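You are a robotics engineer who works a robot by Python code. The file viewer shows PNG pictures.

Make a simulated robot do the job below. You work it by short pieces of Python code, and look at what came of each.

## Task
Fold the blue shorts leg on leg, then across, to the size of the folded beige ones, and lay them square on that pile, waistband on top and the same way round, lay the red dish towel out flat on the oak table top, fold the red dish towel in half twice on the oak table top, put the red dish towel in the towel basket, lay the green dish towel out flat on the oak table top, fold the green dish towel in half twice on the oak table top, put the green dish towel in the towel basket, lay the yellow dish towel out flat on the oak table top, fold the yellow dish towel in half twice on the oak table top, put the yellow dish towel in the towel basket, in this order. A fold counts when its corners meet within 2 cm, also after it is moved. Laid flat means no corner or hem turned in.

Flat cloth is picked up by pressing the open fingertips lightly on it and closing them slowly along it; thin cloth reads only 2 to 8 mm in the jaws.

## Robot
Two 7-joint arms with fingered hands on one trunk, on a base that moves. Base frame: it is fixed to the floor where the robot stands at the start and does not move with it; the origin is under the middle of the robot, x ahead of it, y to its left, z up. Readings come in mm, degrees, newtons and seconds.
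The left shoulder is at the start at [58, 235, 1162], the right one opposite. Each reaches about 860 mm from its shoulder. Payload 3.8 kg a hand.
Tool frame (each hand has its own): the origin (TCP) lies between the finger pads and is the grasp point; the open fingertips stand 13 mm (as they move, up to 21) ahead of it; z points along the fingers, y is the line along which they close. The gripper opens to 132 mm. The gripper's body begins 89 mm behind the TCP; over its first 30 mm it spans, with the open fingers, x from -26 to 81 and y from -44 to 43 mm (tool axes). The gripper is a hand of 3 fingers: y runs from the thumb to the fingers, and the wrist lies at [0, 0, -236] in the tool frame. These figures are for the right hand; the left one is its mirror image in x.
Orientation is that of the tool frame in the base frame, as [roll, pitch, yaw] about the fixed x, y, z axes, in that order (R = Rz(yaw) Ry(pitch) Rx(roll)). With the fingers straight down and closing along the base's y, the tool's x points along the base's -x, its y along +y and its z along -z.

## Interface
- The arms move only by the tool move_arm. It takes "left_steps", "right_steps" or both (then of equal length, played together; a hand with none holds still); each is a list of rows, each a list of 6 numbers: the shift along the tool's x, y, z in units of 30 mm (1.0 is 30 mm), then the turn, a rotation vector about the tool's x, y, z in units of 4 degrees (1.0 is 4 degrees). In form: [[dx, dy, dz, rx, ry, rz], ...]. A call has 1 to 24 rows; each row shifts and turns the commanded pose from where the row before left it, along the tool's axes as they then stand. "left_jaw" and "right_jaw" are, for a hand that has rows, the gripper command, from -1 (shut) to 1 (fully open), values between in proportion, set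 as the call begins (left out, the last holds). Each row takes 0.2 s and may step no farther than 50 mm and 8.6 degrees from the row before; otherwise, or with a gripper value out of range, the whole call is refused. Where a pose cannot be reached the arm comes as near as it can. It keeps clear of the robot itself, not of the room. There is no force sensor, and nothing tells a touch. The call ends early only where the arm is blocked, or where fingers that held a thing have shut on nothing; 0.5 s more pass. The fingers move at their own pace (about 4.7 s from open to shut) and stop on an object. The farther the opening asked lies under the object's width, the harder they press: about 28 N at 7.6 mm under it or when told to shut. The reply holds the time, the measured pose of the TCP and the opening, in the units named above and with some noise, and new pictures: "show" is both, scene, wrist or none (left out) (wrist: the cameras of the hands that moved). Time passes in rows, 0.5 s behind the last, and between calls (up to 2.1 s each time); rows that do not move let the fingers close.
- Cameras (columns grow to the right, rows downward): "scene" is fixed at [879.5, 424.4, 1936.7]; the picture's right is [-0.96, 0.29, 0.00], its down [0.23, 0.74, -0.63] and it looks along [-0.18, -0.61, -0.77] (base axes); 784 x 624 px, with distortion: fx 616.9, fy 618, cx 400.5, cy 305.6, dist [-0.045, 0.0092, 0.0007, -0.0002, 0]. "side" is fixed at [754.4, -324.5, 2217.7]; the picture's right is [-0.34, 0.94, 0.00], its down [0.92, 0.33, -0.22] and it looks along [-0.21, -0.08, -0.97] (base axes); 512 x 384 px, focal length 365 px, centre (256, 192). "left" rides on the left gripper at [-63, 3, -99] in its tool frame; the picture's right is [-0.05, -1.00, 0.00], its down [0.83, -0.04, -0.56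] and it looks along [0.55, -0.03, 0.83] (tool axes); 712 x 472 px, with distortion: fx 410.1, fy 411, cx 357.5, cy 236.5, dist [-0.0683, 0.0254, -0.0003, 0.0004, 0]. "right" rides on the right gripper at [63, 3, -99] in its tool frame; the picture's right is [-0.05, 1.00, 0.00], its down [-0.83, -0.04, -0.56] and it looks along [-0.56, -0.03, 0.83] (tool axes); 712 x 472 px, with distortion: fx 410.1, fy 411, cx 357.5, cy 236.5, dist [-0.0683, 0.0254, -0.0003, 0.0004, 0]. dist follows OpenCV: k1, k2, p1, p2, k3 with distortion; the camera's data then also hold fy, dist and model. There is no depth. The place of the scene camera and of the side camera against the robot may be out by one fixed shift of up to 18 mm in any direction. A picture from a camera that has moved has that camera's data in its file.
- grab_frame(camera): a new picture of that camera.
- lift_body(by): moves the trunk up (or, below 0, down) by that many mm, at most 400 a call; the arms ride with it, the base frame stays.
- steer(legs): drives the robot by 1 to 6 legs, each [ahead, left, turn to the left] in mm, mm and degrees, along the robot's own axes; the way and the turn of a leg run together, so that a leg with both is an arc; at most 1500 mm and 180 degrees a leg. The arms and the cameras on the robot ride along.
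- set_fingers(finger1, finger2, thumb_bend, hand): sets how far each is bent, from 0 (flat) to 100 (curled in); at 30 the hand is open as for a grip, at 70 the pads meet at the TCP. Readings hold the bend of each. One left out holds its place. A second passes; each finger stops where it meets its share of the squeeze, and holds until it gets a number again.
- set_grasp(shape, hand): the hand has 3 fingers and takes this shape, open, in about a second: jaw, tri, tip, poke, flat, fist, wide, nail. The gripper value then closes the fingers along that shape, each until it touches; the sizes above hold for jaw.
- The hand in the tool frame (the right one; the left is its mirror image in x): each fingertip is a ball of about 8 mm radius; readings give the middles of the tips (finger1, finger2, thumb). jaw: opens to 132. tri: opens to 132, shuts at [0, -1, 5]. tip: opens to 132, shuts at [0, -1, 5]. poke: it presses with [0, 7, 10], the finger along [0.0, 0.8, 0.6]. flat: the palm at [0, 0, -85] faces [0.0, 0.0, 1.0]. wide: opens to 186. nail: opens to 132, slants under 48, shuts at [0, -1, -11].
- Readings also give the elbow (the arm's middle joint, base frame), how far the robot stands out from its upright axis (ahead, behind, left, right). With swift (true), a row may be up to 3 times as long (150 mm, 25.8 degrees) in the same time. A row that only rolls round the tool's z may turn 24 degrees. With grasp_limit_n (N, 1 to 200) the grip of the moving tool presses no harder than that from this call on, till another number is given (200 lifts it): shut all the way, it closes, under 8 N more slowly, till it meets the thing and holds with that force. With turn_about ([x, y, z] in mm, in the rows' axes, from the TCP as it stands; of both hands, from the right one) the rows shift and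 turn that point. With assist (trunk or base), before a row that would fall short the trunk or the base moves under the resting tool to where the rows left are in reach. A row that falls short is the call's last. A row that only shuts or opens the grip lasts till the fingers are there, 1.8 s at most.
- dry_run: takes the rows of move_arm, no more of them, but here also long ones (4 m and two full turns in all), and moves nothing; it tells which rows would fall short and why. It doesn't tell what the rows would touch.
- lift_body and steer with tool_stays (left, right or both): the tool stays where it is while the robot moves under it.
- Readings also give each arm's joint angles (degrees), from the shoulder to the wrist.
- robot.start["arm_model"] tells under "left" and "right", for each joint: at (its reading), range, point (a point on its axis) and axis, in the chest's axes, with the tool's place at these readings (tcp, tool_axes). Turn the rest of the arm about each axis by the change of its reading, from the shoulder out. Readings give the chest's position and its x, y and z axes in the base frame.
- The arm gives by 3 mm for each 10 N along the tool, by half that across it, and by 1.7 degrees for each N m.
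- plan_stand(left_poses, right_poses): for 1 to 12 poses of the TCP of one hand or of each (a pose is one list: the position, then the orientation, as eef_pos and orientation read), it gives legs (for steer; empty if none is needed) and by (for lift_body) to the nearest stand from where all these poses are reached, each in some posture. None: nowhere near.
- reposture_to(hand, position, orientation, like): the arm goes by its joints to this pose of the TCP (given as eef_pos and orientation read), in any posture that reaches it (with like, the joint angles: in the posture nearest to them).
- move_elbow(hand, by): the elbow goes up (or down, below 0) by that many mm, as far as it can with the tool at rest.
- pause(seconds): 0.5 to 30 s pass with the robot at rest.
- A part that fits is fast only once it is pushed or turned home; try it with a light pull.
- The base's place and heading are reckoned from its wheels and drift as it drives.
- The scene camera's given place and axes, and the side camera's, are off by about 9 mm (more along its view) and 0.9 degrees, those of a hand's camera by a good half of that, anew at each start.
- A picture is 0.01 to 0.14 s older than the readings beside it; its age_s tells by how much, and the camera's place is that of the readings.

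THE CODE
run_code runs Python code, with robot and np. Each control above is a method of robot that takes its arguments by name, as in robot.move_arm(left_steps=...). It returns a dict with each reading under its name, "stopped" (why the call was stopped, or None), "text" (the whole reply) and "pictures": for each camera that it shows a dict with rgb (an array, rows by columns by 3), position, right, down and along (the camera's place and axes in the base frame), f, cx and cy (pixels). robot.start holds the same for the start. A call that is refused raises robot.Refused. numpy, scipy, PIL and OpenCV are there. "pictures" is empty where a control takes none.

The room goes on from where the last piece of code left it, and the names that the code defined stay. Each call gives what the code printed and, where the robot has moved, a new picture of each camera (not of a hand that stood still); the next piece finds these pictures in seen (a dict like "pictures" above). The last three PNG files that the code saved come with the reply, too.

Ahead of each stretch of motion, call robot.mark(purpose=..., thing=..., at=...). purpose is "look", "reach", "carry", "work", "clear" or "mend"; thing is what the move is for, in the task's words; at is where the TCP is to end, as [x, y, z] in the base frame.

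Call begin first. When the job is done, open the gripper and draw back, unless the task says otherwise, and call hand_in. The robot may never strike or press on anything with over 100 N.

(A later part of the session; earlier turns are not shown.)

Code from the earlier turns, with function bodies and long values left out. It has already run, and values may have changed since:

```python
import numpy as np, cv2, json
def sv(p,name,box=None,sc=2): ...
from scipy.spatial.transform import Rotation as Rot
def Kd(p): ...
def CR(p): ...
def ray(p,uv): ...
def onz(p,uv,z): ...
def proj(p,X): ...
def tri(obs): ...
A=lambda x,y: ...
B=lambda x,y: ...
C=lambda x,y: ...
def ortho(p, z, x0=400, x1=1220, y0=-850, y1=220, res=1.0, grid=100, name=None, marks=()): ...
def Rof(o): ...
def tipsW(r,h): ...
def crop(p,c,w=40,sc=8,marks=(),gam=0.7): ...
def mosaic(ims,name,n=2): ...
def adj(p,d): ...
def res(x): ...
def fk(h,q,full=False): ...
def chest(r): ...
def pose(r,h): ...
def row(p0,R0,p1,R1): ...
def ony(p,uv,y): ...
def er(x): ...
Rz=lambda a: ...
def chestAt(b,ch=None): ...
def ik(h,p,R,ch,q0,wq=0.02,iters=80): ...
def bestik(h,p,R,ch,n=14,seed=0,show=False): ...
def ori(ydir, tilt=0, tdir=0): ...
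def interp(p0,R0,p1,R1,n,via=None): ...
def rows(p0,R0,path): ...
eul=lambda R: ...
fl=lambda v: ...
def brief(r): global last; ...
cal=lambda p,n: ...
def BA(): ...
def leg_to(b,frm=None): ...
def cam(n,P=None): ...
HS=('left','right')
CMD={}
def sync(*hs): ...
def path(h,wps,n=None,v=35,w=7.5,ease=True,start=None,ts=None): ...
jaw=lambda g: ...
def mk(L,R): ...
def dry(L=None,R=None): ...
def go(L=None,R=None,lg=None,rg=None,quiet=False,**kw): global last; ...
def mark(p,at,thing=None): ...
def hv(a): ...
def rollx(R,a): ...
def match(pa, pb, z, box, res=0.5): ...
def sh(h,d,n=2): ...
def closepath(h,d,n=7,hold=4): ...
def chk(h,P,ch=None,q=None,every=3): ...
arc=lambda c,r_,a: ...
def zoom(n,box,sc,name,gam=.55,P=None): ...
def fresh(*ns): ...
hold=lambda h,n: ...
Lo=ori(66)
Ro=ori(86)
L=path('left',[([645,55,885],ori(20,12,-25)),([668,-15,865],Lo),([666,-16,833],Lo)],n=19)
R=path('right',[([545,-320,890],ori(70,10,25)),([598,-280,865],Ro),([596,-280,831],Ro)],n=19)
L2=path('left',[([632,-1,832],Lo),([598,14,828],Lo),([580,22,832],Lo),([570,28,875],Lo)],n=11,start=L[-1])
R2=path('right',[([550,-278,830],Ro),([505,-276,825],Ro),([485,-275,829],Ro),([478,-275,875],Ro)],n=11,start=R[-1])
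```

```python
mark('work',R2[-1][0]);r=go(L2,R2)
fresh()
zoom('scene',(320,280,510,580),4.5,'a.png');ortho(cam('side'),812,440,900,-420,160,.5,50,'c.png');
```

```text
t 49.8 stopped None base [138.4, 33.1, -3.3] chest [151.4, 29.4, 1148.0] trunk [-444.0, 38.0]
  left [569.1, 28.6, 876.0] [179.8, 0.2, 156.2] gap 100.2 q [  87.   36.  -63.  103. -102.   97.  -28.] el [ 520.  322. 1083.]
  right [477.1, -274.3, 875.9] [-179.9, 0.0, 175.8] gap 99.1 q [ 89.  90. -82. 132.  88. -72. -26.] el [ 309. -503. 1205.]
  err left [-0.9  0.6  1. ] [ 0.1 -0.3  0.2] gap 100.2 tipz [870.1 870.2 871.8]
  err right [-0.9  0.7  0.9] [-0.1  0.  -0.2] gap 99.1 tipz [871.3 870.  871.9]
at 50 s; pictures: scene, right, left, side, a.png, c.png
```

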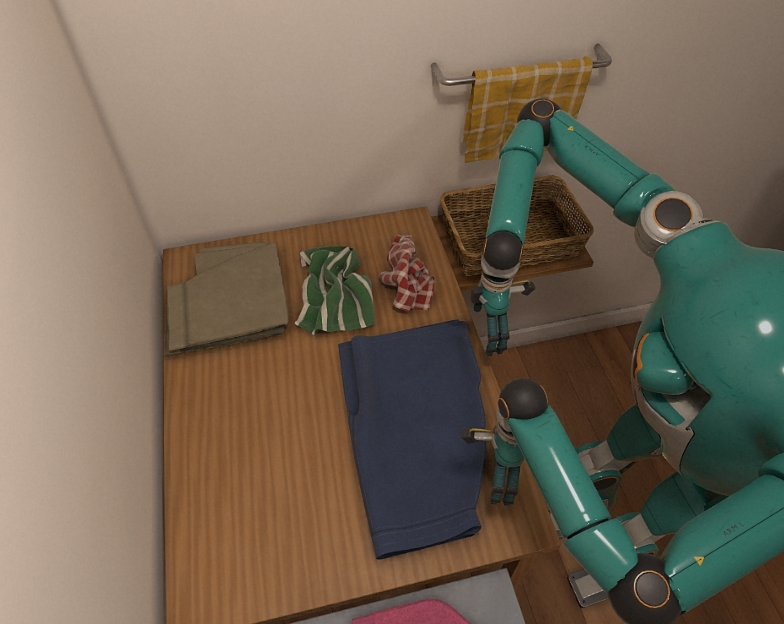

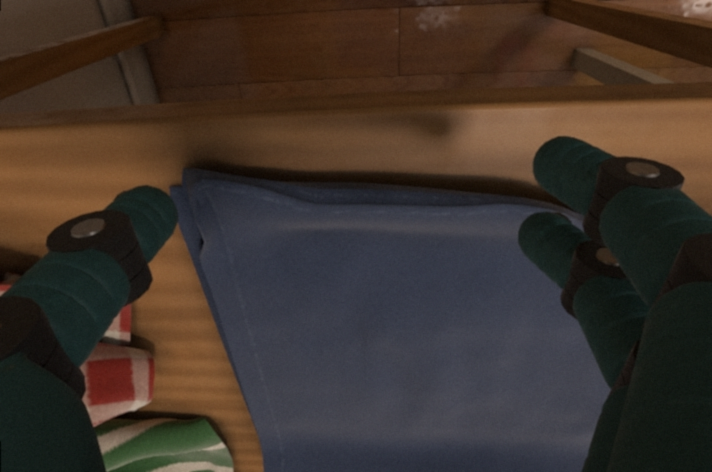

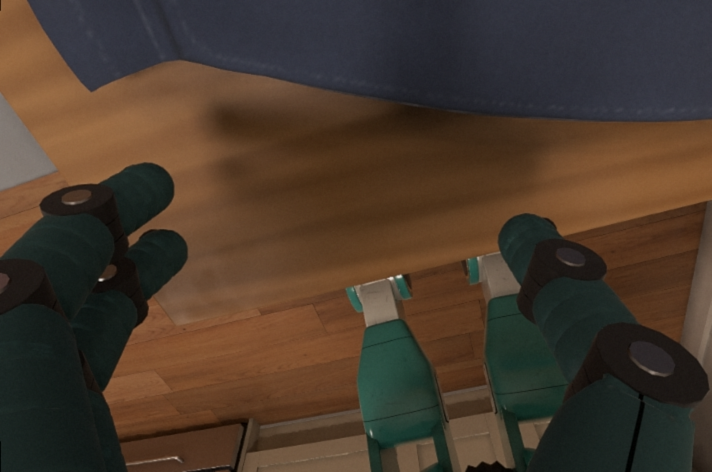

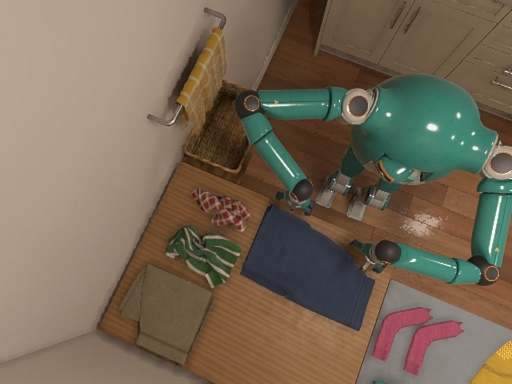

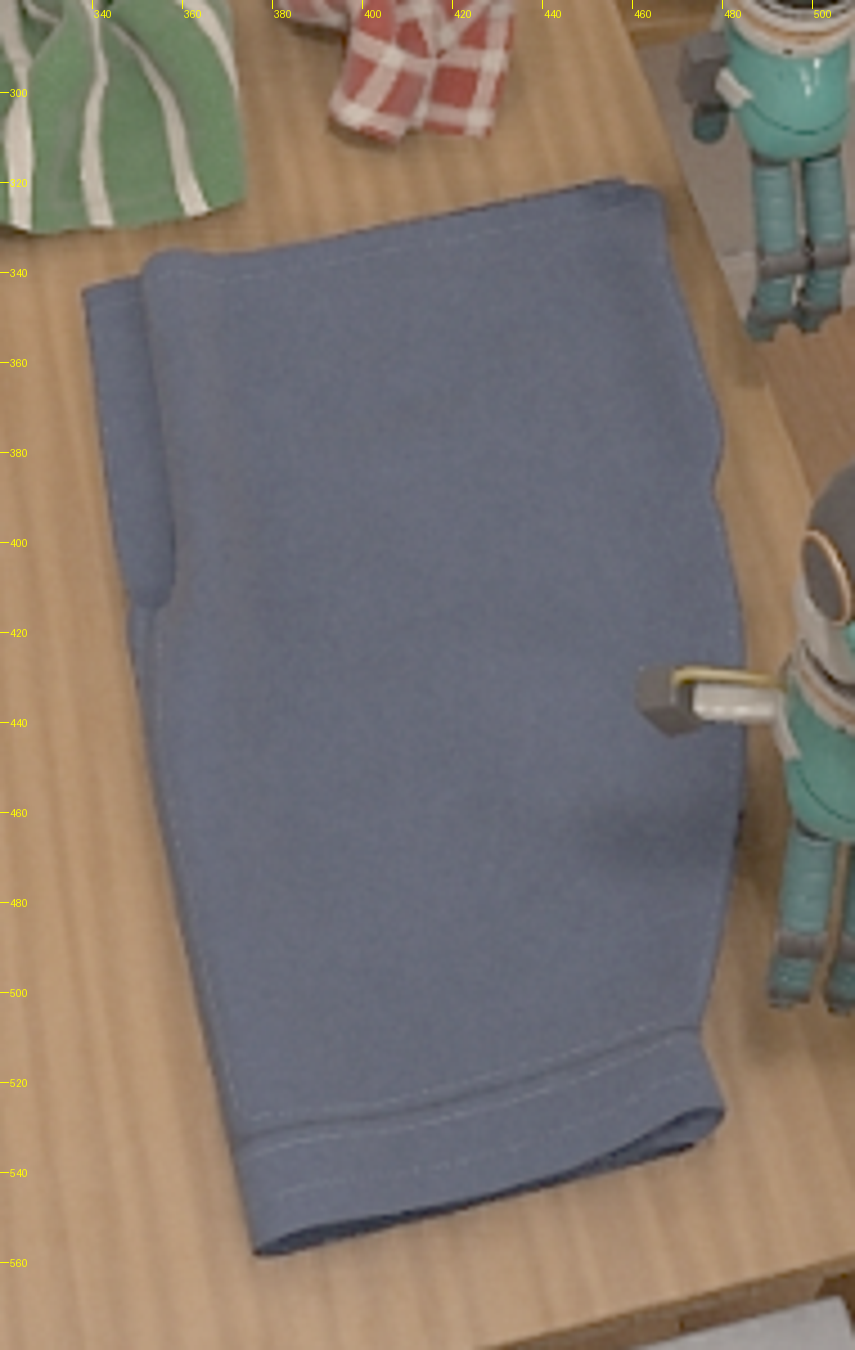

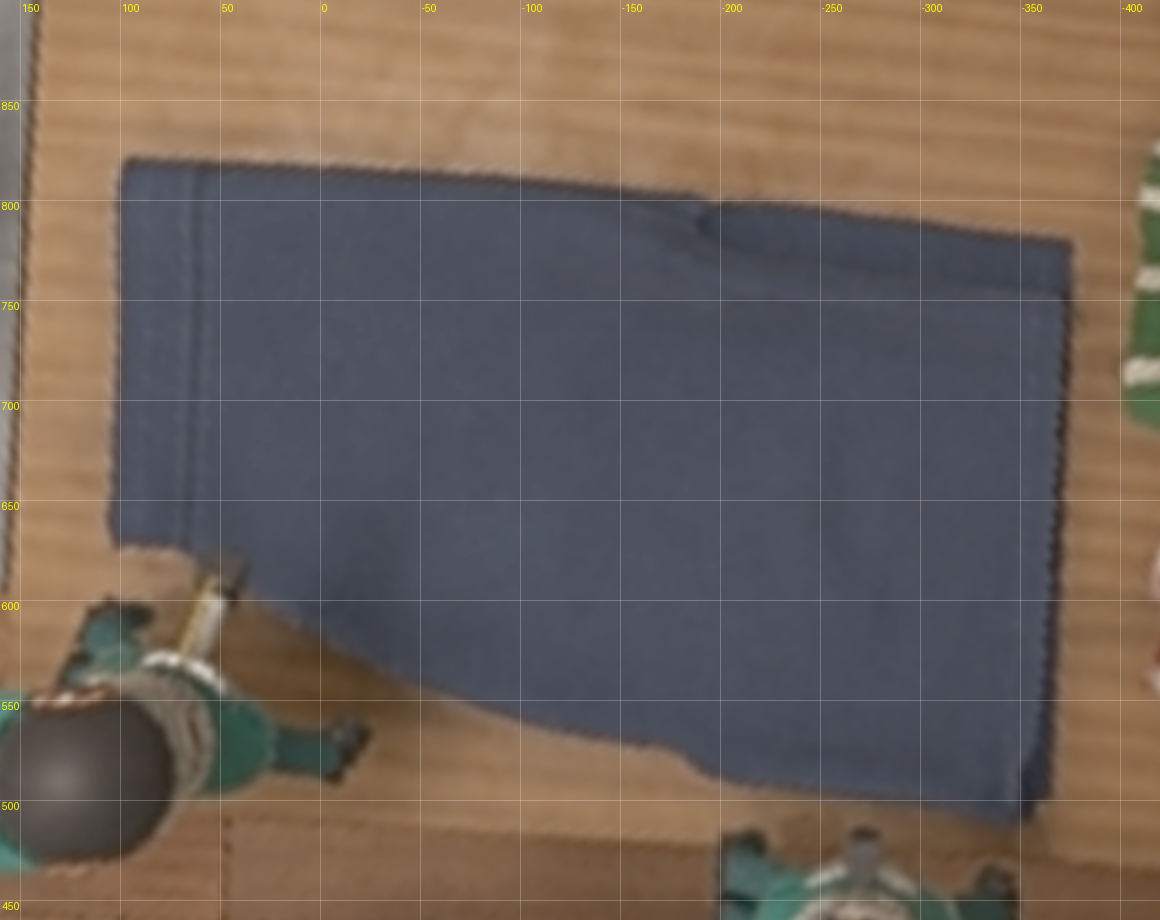

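```python
Ro=ori(-2)
R=path('right',[([620,-268,885],ori(40)),([738,-262,870],Ro),([740,-262,845],Ro)],n=14)
chk('right',R,every=5)
if dry(None,R):
    mark('mend',[740,-262,820]);r=go(None,R,rg=48)
fresh('right');ortho(cam('right'),812,620,860,-420,-120,.3,50,'c.png',marks=tipsW(last,'right'));
```

```text
right 4 0 [ 579. -270.  884.] [ 92.  78. -81. 110.  93. -76.  -4.] el [ 369. -471. 1190.]
   right 9 0 [ 696. -264.  882.] [ 96.  61. -82.  79.  95. -80.  17.] el [ 438. -407. 1169.]
   right 13 0 [ 740. -262.  845.] [ 94.  51. -83.  61.  95. -78.  28.] el [ 466. -365. 1142.]
every row is in reach
t 53.0 stopped None base [138.4, 33.1, -3.3] chest [151.3, 29.4, 1148.3] trunk [-444.0, 38.0]
  left [569.2, 28.6, 876.1] [179.8, 0.2, 156.2] gap 100.2 q [  87.   36.  -63.  103. -102.   97.  -28.] el [ 520.  322. 1083.]
  right [739.3, -261.1, 846.2] [179.8, 0.2, 88.0] gap 47.6 q [ 94.  51. -83.  61.  95. -78.  29.] el [ 465. -365. 1143.]
  err right [-0.7  0.9  1.2] [-0.2 -0.2  0. ] gap 47.6 tipz [841.  841.5 841.8]
at 53 s; pictures: scene, right, side, c.png
```

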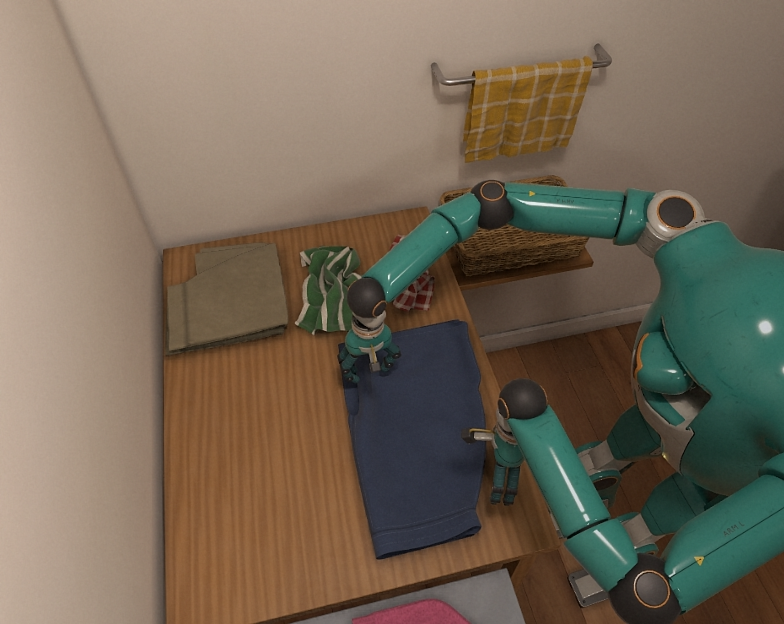

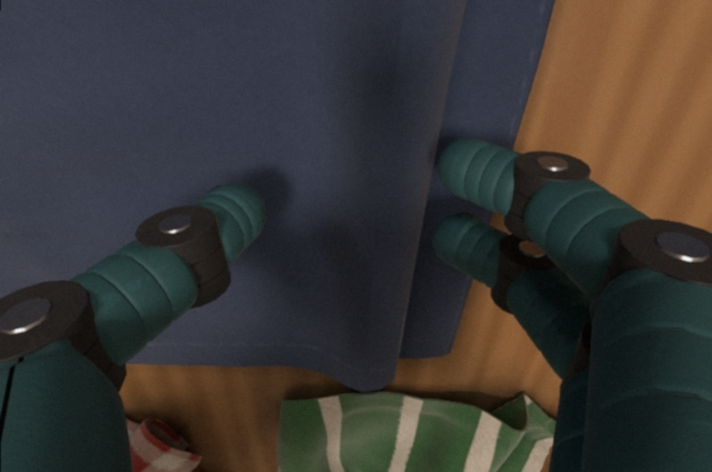

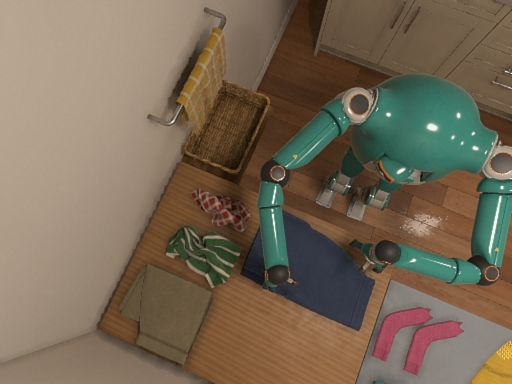

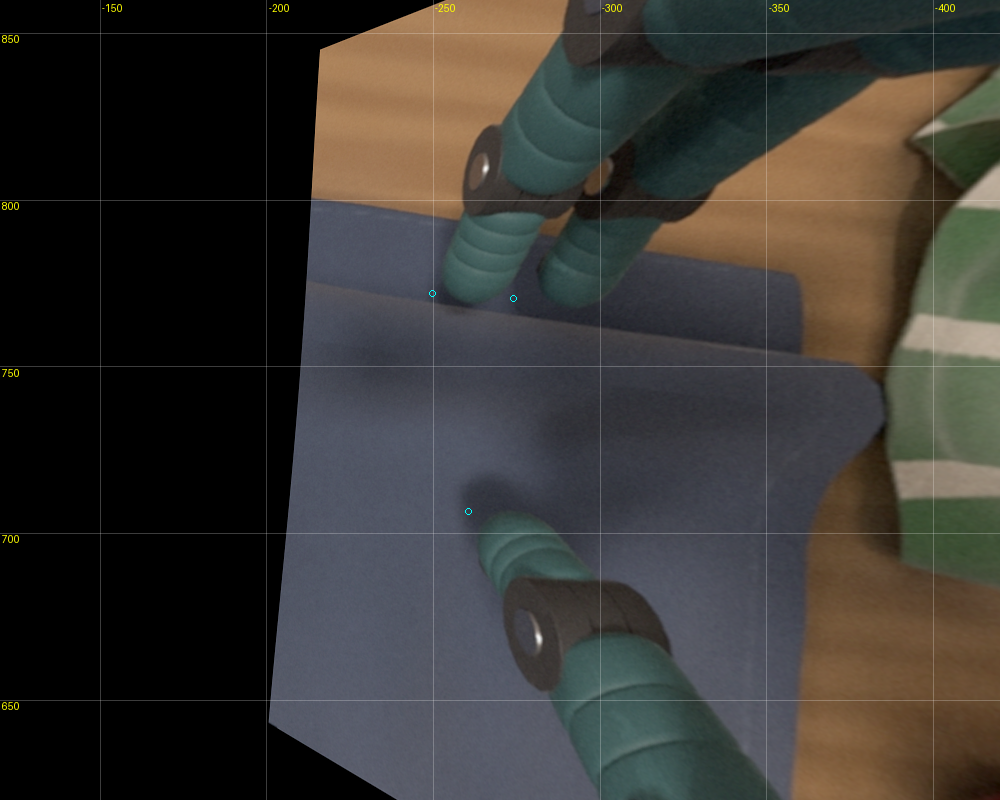

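```python
Ro=ori(-7)
R=path('right',[([748,-262,840],Ro),([749,-262,820],Ro)],n=5)
r=go(None,R,quiet=True)
```

```text
err right [-0.6  0.8  1.2] [-0.3 -0.1 -0.1] gap 47.6 tipz [815.9 816.4 816.8]
at 54 s; pictures: scene, right, side
```

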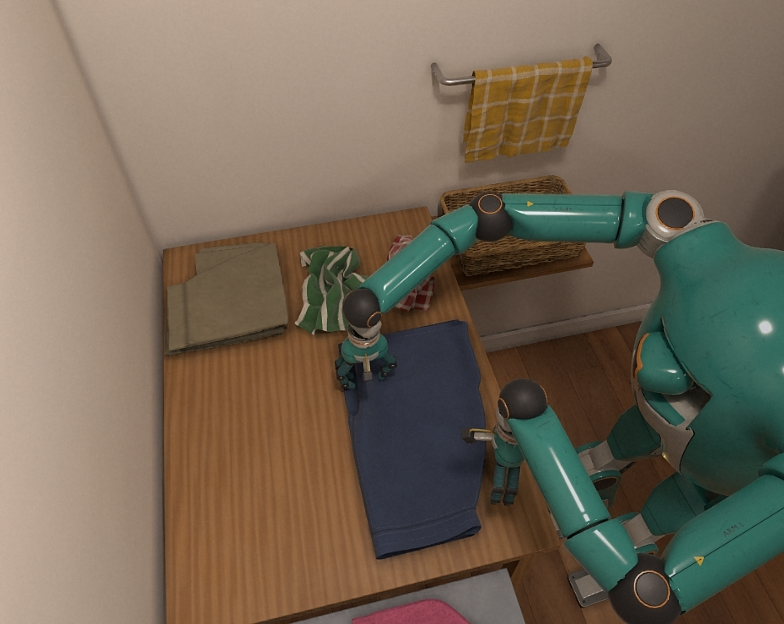

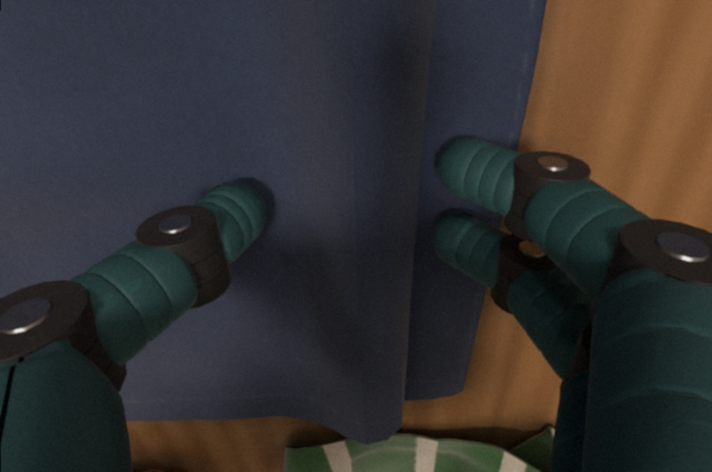

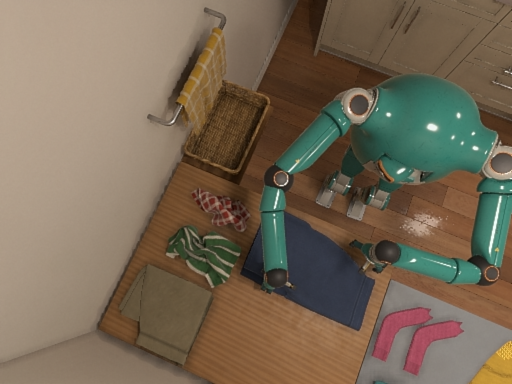

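```python
R=path('right',[([749,-262,818],Ro),([772,-264,818],Ro)],n=6)
mark('mend',R[-1][0]);r=go(None,R,quiet=True)
fresh('scene','side');ortho(cam('side'),812,440,900,-420,160,.5,50,'c.png');
```

```text
err right [-1.   0.8  1.3] [-0.2 -0.1  0. ] gap 47.6 tipz [814.  814.5 814.9]
at 56 s; pictures: scene, right, side, c.png
```

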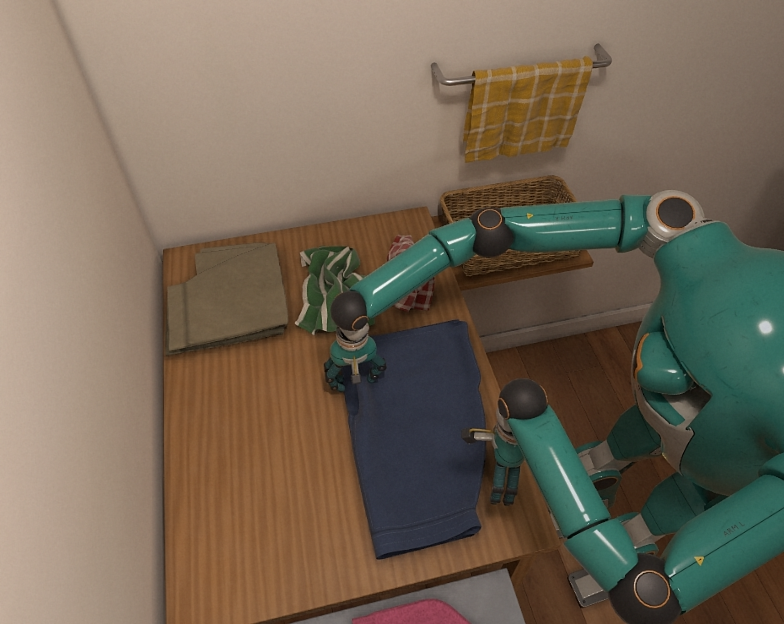

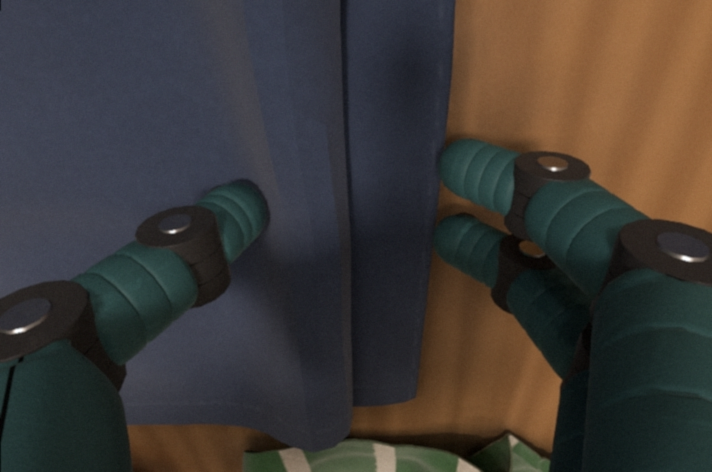

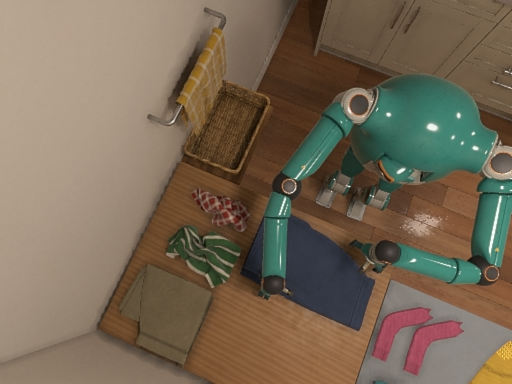

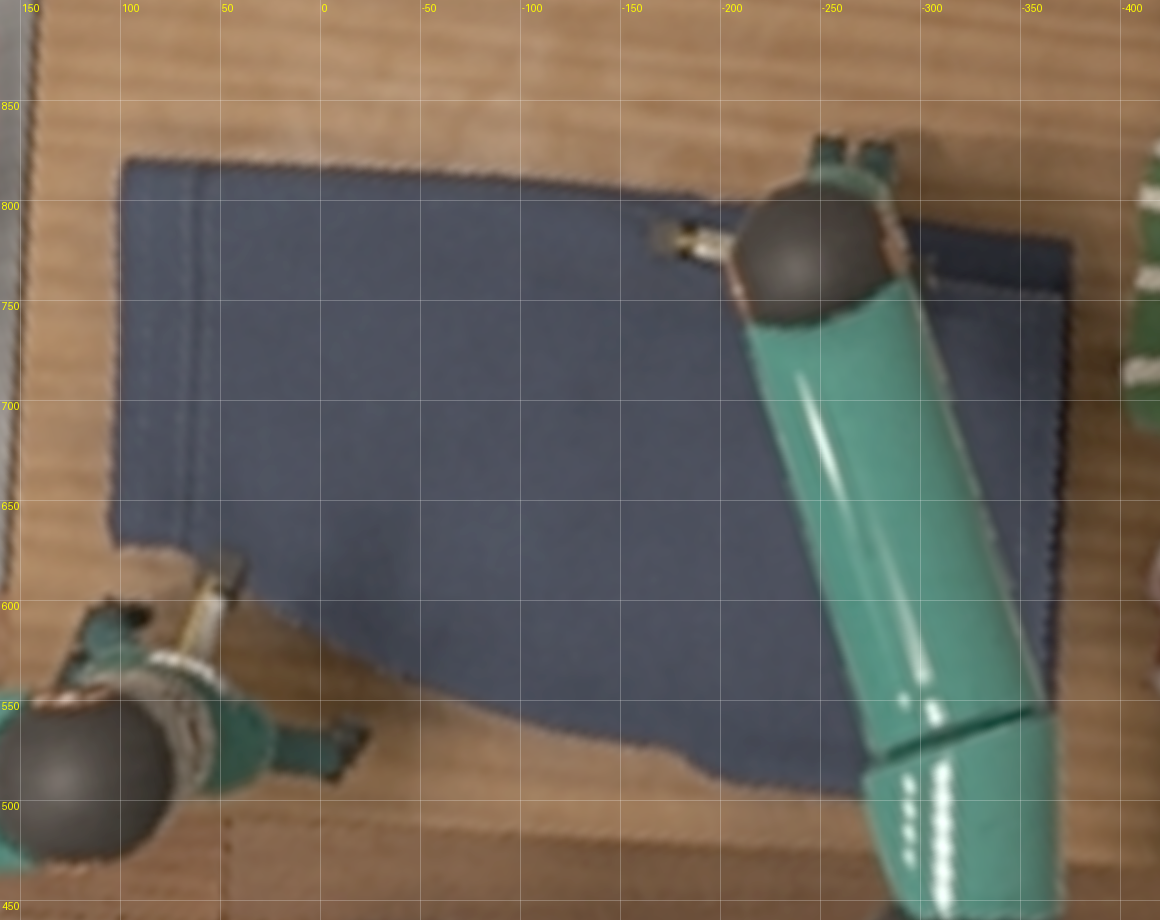

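```python
R=path('right',[([767,-263,822],Ro),([748,-261,821],Ro)],n=8,ease=False);R+=[R[-1]]*3
r=go(None,R,rg=0,quiet=True);print(r['right_fingertips'])
R=path('right',[([757,-262,860],Ro)],n=5);r=go(None,R,quiet=True)
fresh('scene','side');ortho(cam('side'),812,440,900,-420,160,.5,50,'c.png');zoom('scene',(310,280,510,580),4.5,'a.png');
```

```text
err right [-0.9  0.8  1.7] [-0.2 -0.1 -0.1] gap 0.0 tipz [816.7 818.1 818.9]
[[11.7, 3.2, 6.0], [-12.4, 3.5, 4.6], [0.3, -6.1, 3.8]]
  err right [-0.7  1.   1.4] [-0.2 -0.1  0. ] gap 0.0 tipz [855.4 856.8 857.6]
at 60 s; pictures: scene, right, side, c.png, a.png
```

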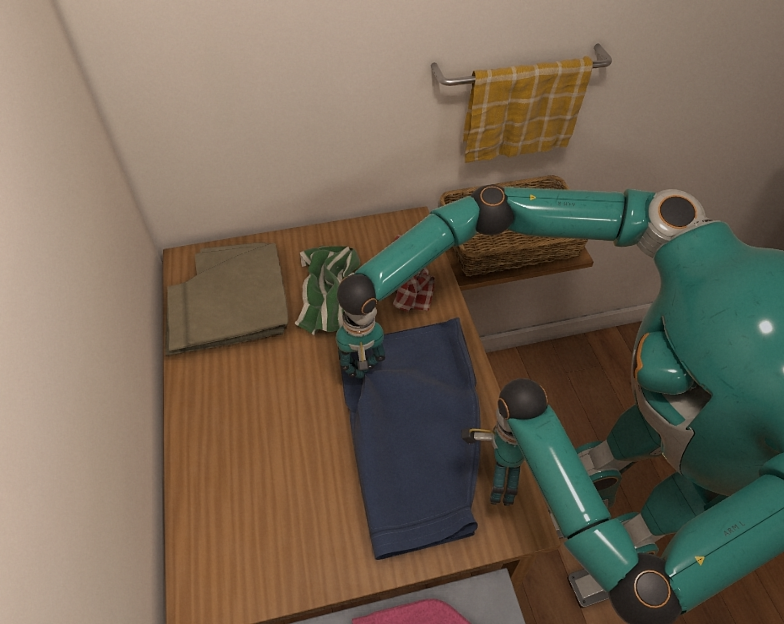

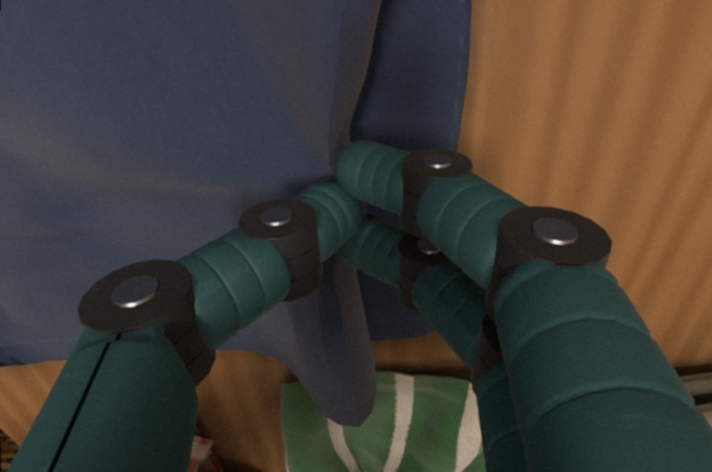

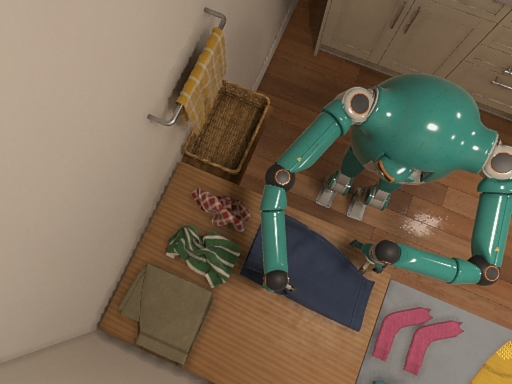

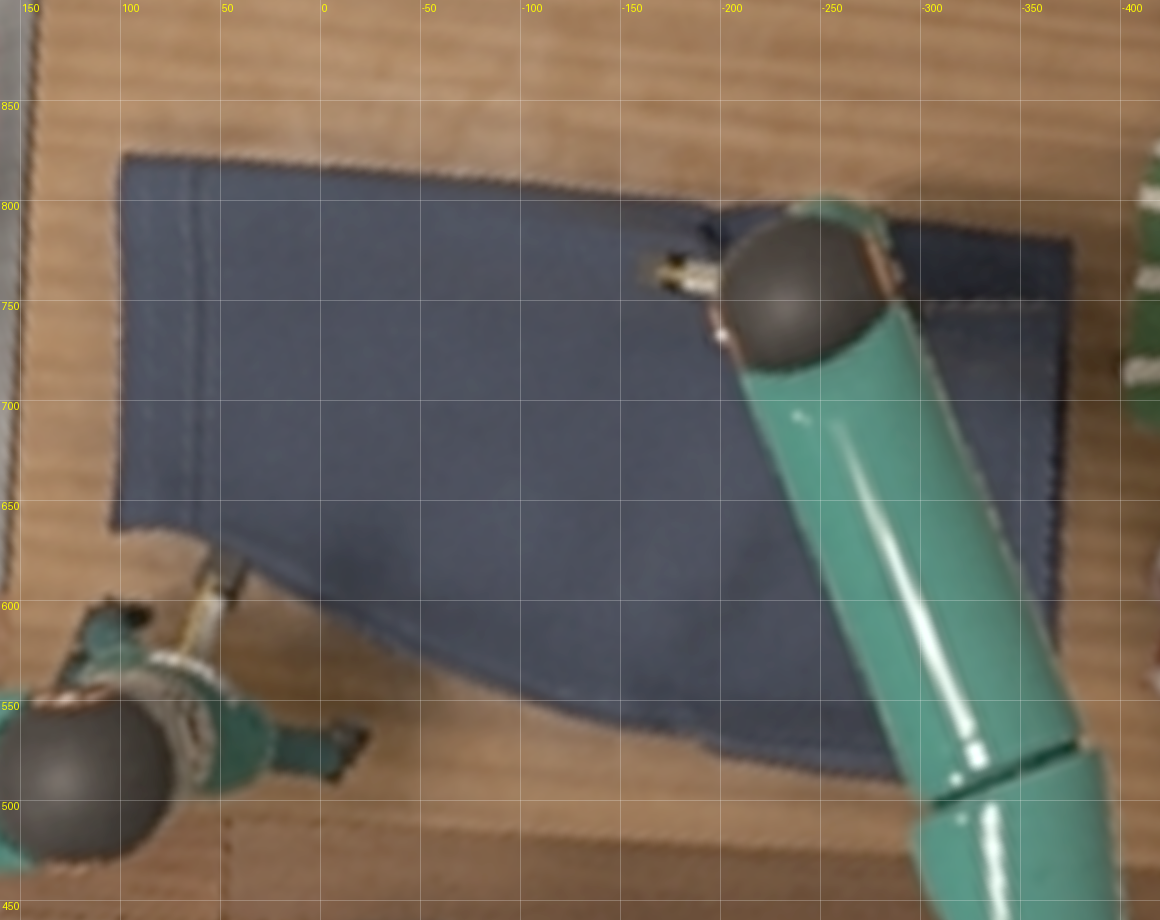

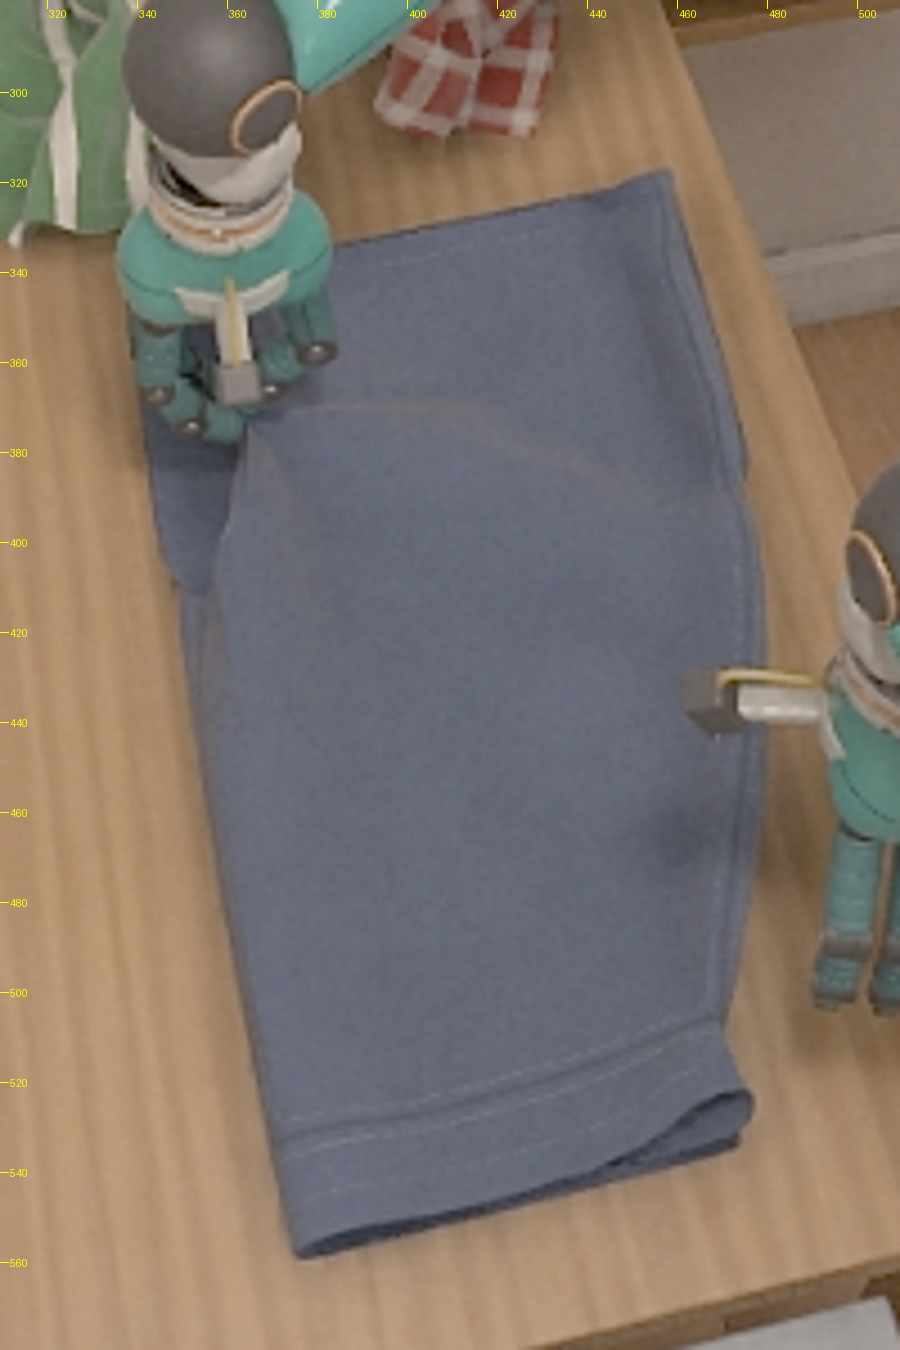

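```python
R=path('right',[([765,-263,862],Ro)],n=2);r=go(None,R,quiet=True)
R=hold('right',3)+path('right',[([768,-263,868],Ro),([745,-235,915],Ro)],n=7)
mark('clear',R[-1][0]);r=go(None,R,rg=60,quiet=True)
fresh('scene','side');ortho(cam('side'),812,440,900,-420,160,.5,50,'c.png');zoom('scene',(310,280,510,580),4.5,'a.png');
```

```text
err right [-1.2  1.3  1.1] [-0.1 -0.1  0. ] gap 0.0 tipz [857.1 858.5 859.3]
  err right [-1.4  0.3  1.9] [-0.2 -0.1  0. ] gap 60.5 tipz [911.4 911.5 912.5]
at 64 s; pictures: scene, right, side, c.png, a.png
```

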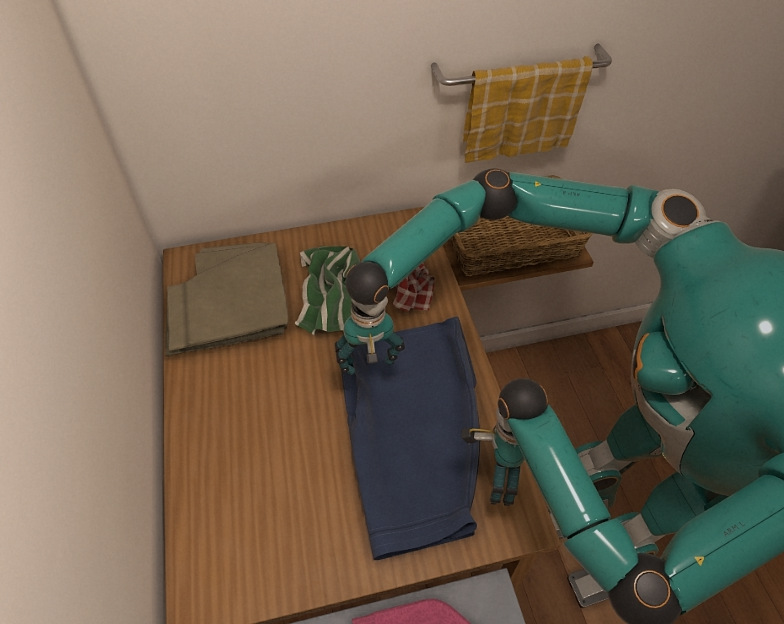

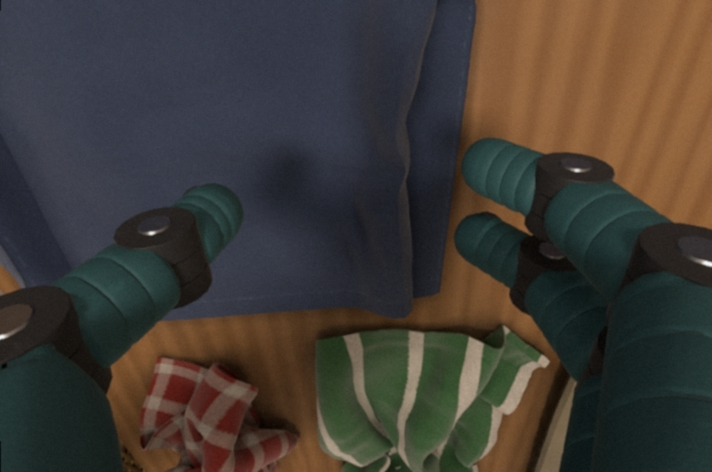

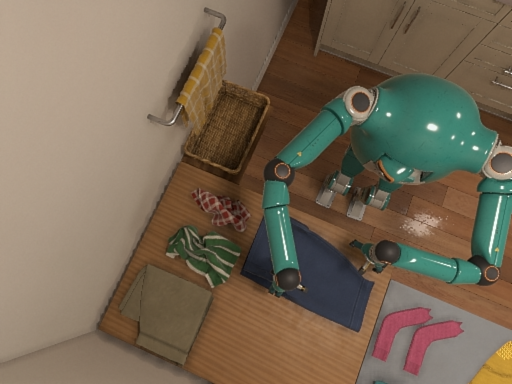

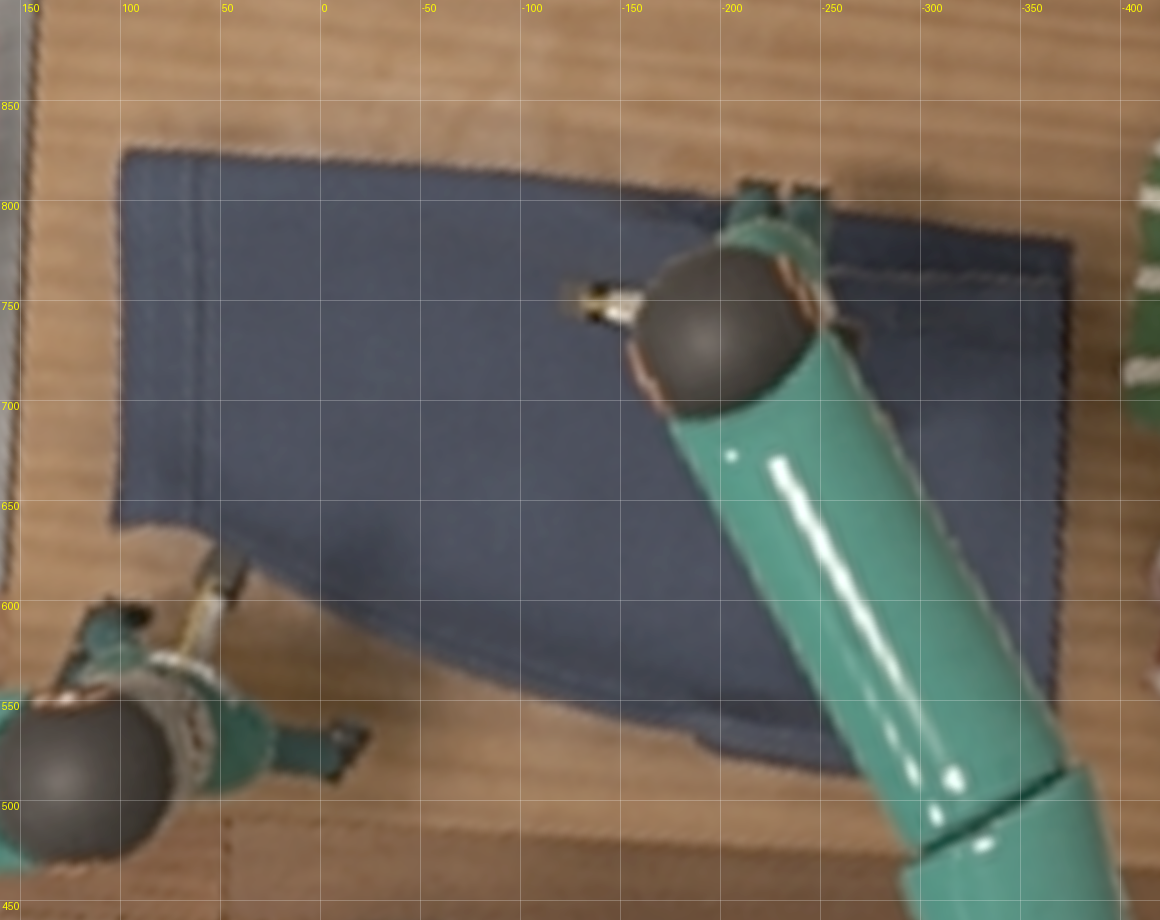

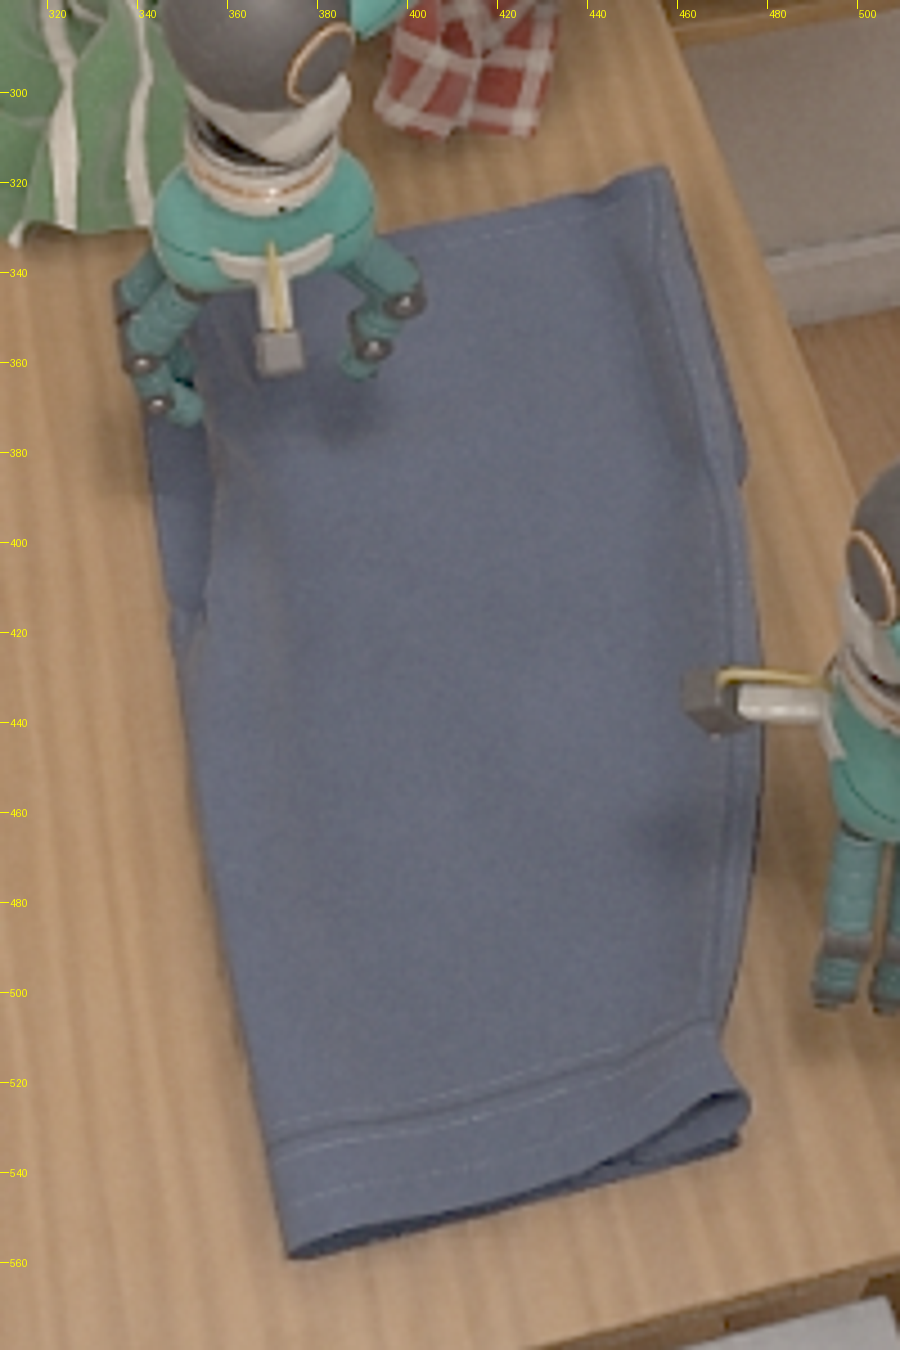

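```python
def sim(h,P,ch,q):
    out=[]
    for p,R in P:
        q,e,el=ik(h,p,R,ch,q);pp,RR,ps,ax=fk(h,q,True);out.append((e,q,el,ch[0]+ch[1]@ps[5],np.array(p,float)))
    return out
def segd(a,b,c,d):
    t=np.linspace(0,1,12)[:,None];return np.linalg.norm((a+(b-a)*t)[:,None]-(c+(d-c)*t)[None],axis=2).min()
def both(L,R,ch,qL,qR,every=3):
    A_=sim('left',L,ch,qL);B_=sim('right',R,ch,qR)
    for i,(a,b) in enumerate(zip(A_,B_)):
        d=min(segd(a[2],a[3],b[2],b[3]),segd(a[3],a[4],b[2],b[3]),segd(a[2],a[3],b[3],b[4]))
        if i%every==0 or i==len(L)-1 or a[0]>1 or b[0]>1:print(i,'L',round(a[0]),a[4].round(),a[1].round(),'R',round(b[0]),b[4].round(),b[1].round(),'elR',b[2].round(),'d',round(d))
    return A_[-1][1],B_[-1][1]
def pair(c,a,sep,tilt=0,splay=0):
    # two hands beside each other; a = heading from thumb to fingers; left hand lies at a-90
    c=np.array(c,float);e=hv(a-90);o=[]
    for sg in(1,-1):
        R=ori(a,tilt,a+180);R=R@Rot.from_euler('y',sg*splay,degrees=True).as_matrix();o.append((c+sg*e*sep/2,R))
    return o
def pairpath(W,n=None,**kw):
    PP=[pair(*w) for w in W];return [path(h,[p[i] for p in PP],n=n,**{k:(v[i] if k=='start' else v) for k,v in kw.items()}) for i,h in enumerate(HS)]
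st=pair([731,80,815],90,138,0,4);print(st[0][1][:,2],st[1][1][:,2])
W=[([731,20,950],90,138,0,4),([731,-70,1130],110,138,10,4),([760,-120,1300],177,138,40,4),([780,-120,1275],177,138,40,4),([580,-110,1075],177,138,20,4),([720,-118,1000],177,138,0,4),([825,-124,845],177,138,-15,4)]
L,R=pairpath(W,n=40,start=st)
for b in[(290,-60,-18),(310,-70,-15)]:
    print(b);both([st[0]]+L,[st[1]]+R,chestAt(b),last['left_joint angles'],last['right_joint angles'],4)
```

```text
[-0.1  0.  -1. ] [ 0.1 -0.  -1. ]
(290, -60, -18)
0 L 0 [800.  80. 815.] [ 64.  71. -54. 106. -98.  85. -24.] R 0 [662.  80. 815.] [108.  -9. -87.  69.  85. -76.  -7.] elR [ 577. -203. 1121.] d 150
4 L 0 [800.  30. 925.] [ 77.  68. -51. 106. -89.  98. -17.] R 0 [662.  31. 927.] [116.   5. -78.  84.  91. -84.  -4.] elR [ 591. -262. 1188.] d 156
8 L 0 [ 798.  -27. 1060.] [ 93.  64. -47. 101. -79. 105.  -0.] R 0 [ 663.  -43. 1053.] [124.  18. -69.  91. 101. -97. -18.] elR [ 579. -317. 1262.] d 165
12 L 0 [ 792.  -48. 1168.] [105.  66. -44. 100. -76. 106.  22.] R 0 [ 669. -109. 1157.] [ 133.   29.  -65.   93.  105. -106.  -41.] elR [ 548. -356. 1324.] d 165
16 L 0 [ 775.  -50. 1257.] [119.  67. -45. 105. -81. 108.  53.] R 0 [ 698. -161. 1248.] [ 136.   39.  -60.   94.   97. -107.  -76.] elR [ 515. -399. 1355.] d 163
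20 L 0 [ 764.  -51. 1300.] [132.  66. -55. 109. -88. 112.  83.] R 0 [ 748. -188. 1299.] [ 132.   44.  -53.   93.   87. -101. -112.] elR [ 509. -436. 1339.] d 167
24 L 0 [ 730.  -48. 1201.] [121.  66. -52. 124. -85. 110.  98.] R 0 [ 730. -187. 1208.] [ 122.   46.  -54.  107.   87.  -98. -107.] elR [ 520. -463. 1293.] d 171
28 L 4 [ 599.  -42. 1104.] [112.  51. -41. 144. -71. 114. 133.] R 0 [ 596. -180. 1108.] [116.  49. -52. 134.  97. -98. -83.] elR [ 517. -484. 1266.] d 167
29 L 13 [ 585.  -41. 1083.] [109.  48. -41. 144. -71. 114. 137.] R 0 [ 579. -179. 1087.] [114.  48. -52. 137.  97. -97. -80.] elR [ 520. -485. 1256.] d 160
30 L 13 [ 588.  -41. 1065.] [103.  48. -40. 144. -73. 114. 135.] R 0 [ 579. -179. 1067.] [112.  47. -54. 136.  97. -97. -81.] elR [ 524. -486. 1242.] d 162
32 L 0 [ 650.  -45. 1034.] [ 88.  53. -37. 136. -83. 114. 114.] R 0 [ 639. -182. 1036.] [106.  45. -59. 120.  95. -96. -96.] elR [ 535. -483. 1208.] d 171
36 L 0 [767. -52. 954.] [ 74.  49. -35. 106. -95. 112.  81.] R 0 [ 759. -189.  955.] [ 102.   30.  -66.   78.   95.  -96. -125.] elR [ 572. -420. 1159.] d 171
40 L 0 [829. -55. 845.] [  69.   39.  -35.   78. -106.  109.   58.] R 0 [ 821. -193.  845.] [ 103.    0.  -72.   12.   93.  -95. -162.] elR [ 588. -259. 1115.] d 171
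(310, -70, -15)
0 L 0 [800.  80. 815.] [ 64.  69. -55. 108. -99.  86. -23.] R 0 [662.  80. 815.] [108.  -7. -87.  74.  84. -76.  -1.] elR [ 608. -208. 1123.] d 150
4 L 0 [800.  30. 925.] [ 78.  66. -51. 109. -89.  98. -16.] R 0 [662.  31. 927.] [116.   6. -78.  89.  91. -84.   2.] elR [ 623. -266. 1190.] d 157
8 L 0 [ 798.  -27. 1060.] [ 94.  63. -47. 103. -78. 105.   1.] R 0 [ 663.  -43. 1053.] [124.  20. -69.  96. 102. -97. -12.] elR [ 611. -322. 1265.] d 166
12 L 0 [ 792.  -48. 1168.] [106.  64. -44. 102. -75. 106.  23.] R 0 [ 669. -109. 1157.] [ 133.   31.  -64.   98.  107. -107.  -34.] elR [ 580. -363. 1327.] d 165
16 L 0 [ 775.  -50. 1257.] [120.  66. -45. 106. -79. 108.  54.] R 0 [ 698. -161. 1248.] [ 137.   41.  -60.   99.  100. -109.  -70.] elR [ 545. -408. 1360.] d 163
20 L 0 [ 764.  -51. 1300.] [133.  64. -54. 111. -86. 112.  84.] R 0 [ 748. -188. 1299.] [ 132.   47.  -51.   99.   88. -104. -106.] elR [ 540. -446. 1341.] d 167
24 L 0 [ 730.  -48. 1201.] [123.  64. -51. 126. -83. 109. 100.] R 0 [ 730. -187. 1208.] [ 121.   48.  -51.  112.   88. -101. -101.] elR [ 554. -470. 1293.] d 171
28 L 9 [ 599.  -42. 1104.] [113.  47. -40. 144. -69. 114. 136.] R 0 [ 596. -180. 1108.] [ 116.   48.  -49.  138.  100. -101.  -75.] elR [ 559. -480. 1270.] d 164
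29 L 18 [ 585.  -41. 1083.] [111.  44. -40. 144. -69. 114. 140.] R 0 [ 579. -179. 1087.] [ 115.   47.  -50.  141.  100. -100.  -72.] elR [ 564. -478. 1259.] d 157
30 L 18 [ 588.  -41. 1065.] [105.  44. -40. 144. -71. 114. 138.] R 0 [ 579. -179. 1067.] [112.  47. -51. 140.  99. -99. -73.] elR [ 568. -480. 1243.] d 158
31 L 4 [ 613.  -43. 1049.] [ 97.  47. -38. 144. -76. 114. 129.] R 0 [ 601. -180. 1051.] [108.  47. -54. 135.  98. -98. -79.] elR [ 569. -486. 1222.] d 168
32 L 0 [ 650.  -45. 1034.] [ 89.  50. -37. 138. -81. 114. 116.] R 0 [ 639. -182. 1036.] [105.  46. -56. 126.  96. -98. -89.] elR [ 572. -487. 1203.] d 171
36 L 0 [767. -52. 954.] [ 75.  47. -36. 108. -95. 113.  82.] R 0 [ 759. -189.  955.] [  99.   35.  -64.   88.   94.  -97. -118.] elR [ 599. -442. 1150.] d 171
40 L 0 [829. -55. 845.] [  69.   37.  -36.   81. -106.  110.   60.] R 0 [ 821. -193.  845.] [  96.   17.  -70.   46.   92.  -95. -143.] elR [ 619. -353. 1101.] d 171
at 64 s; pictures: none, as the robot has not moved
```

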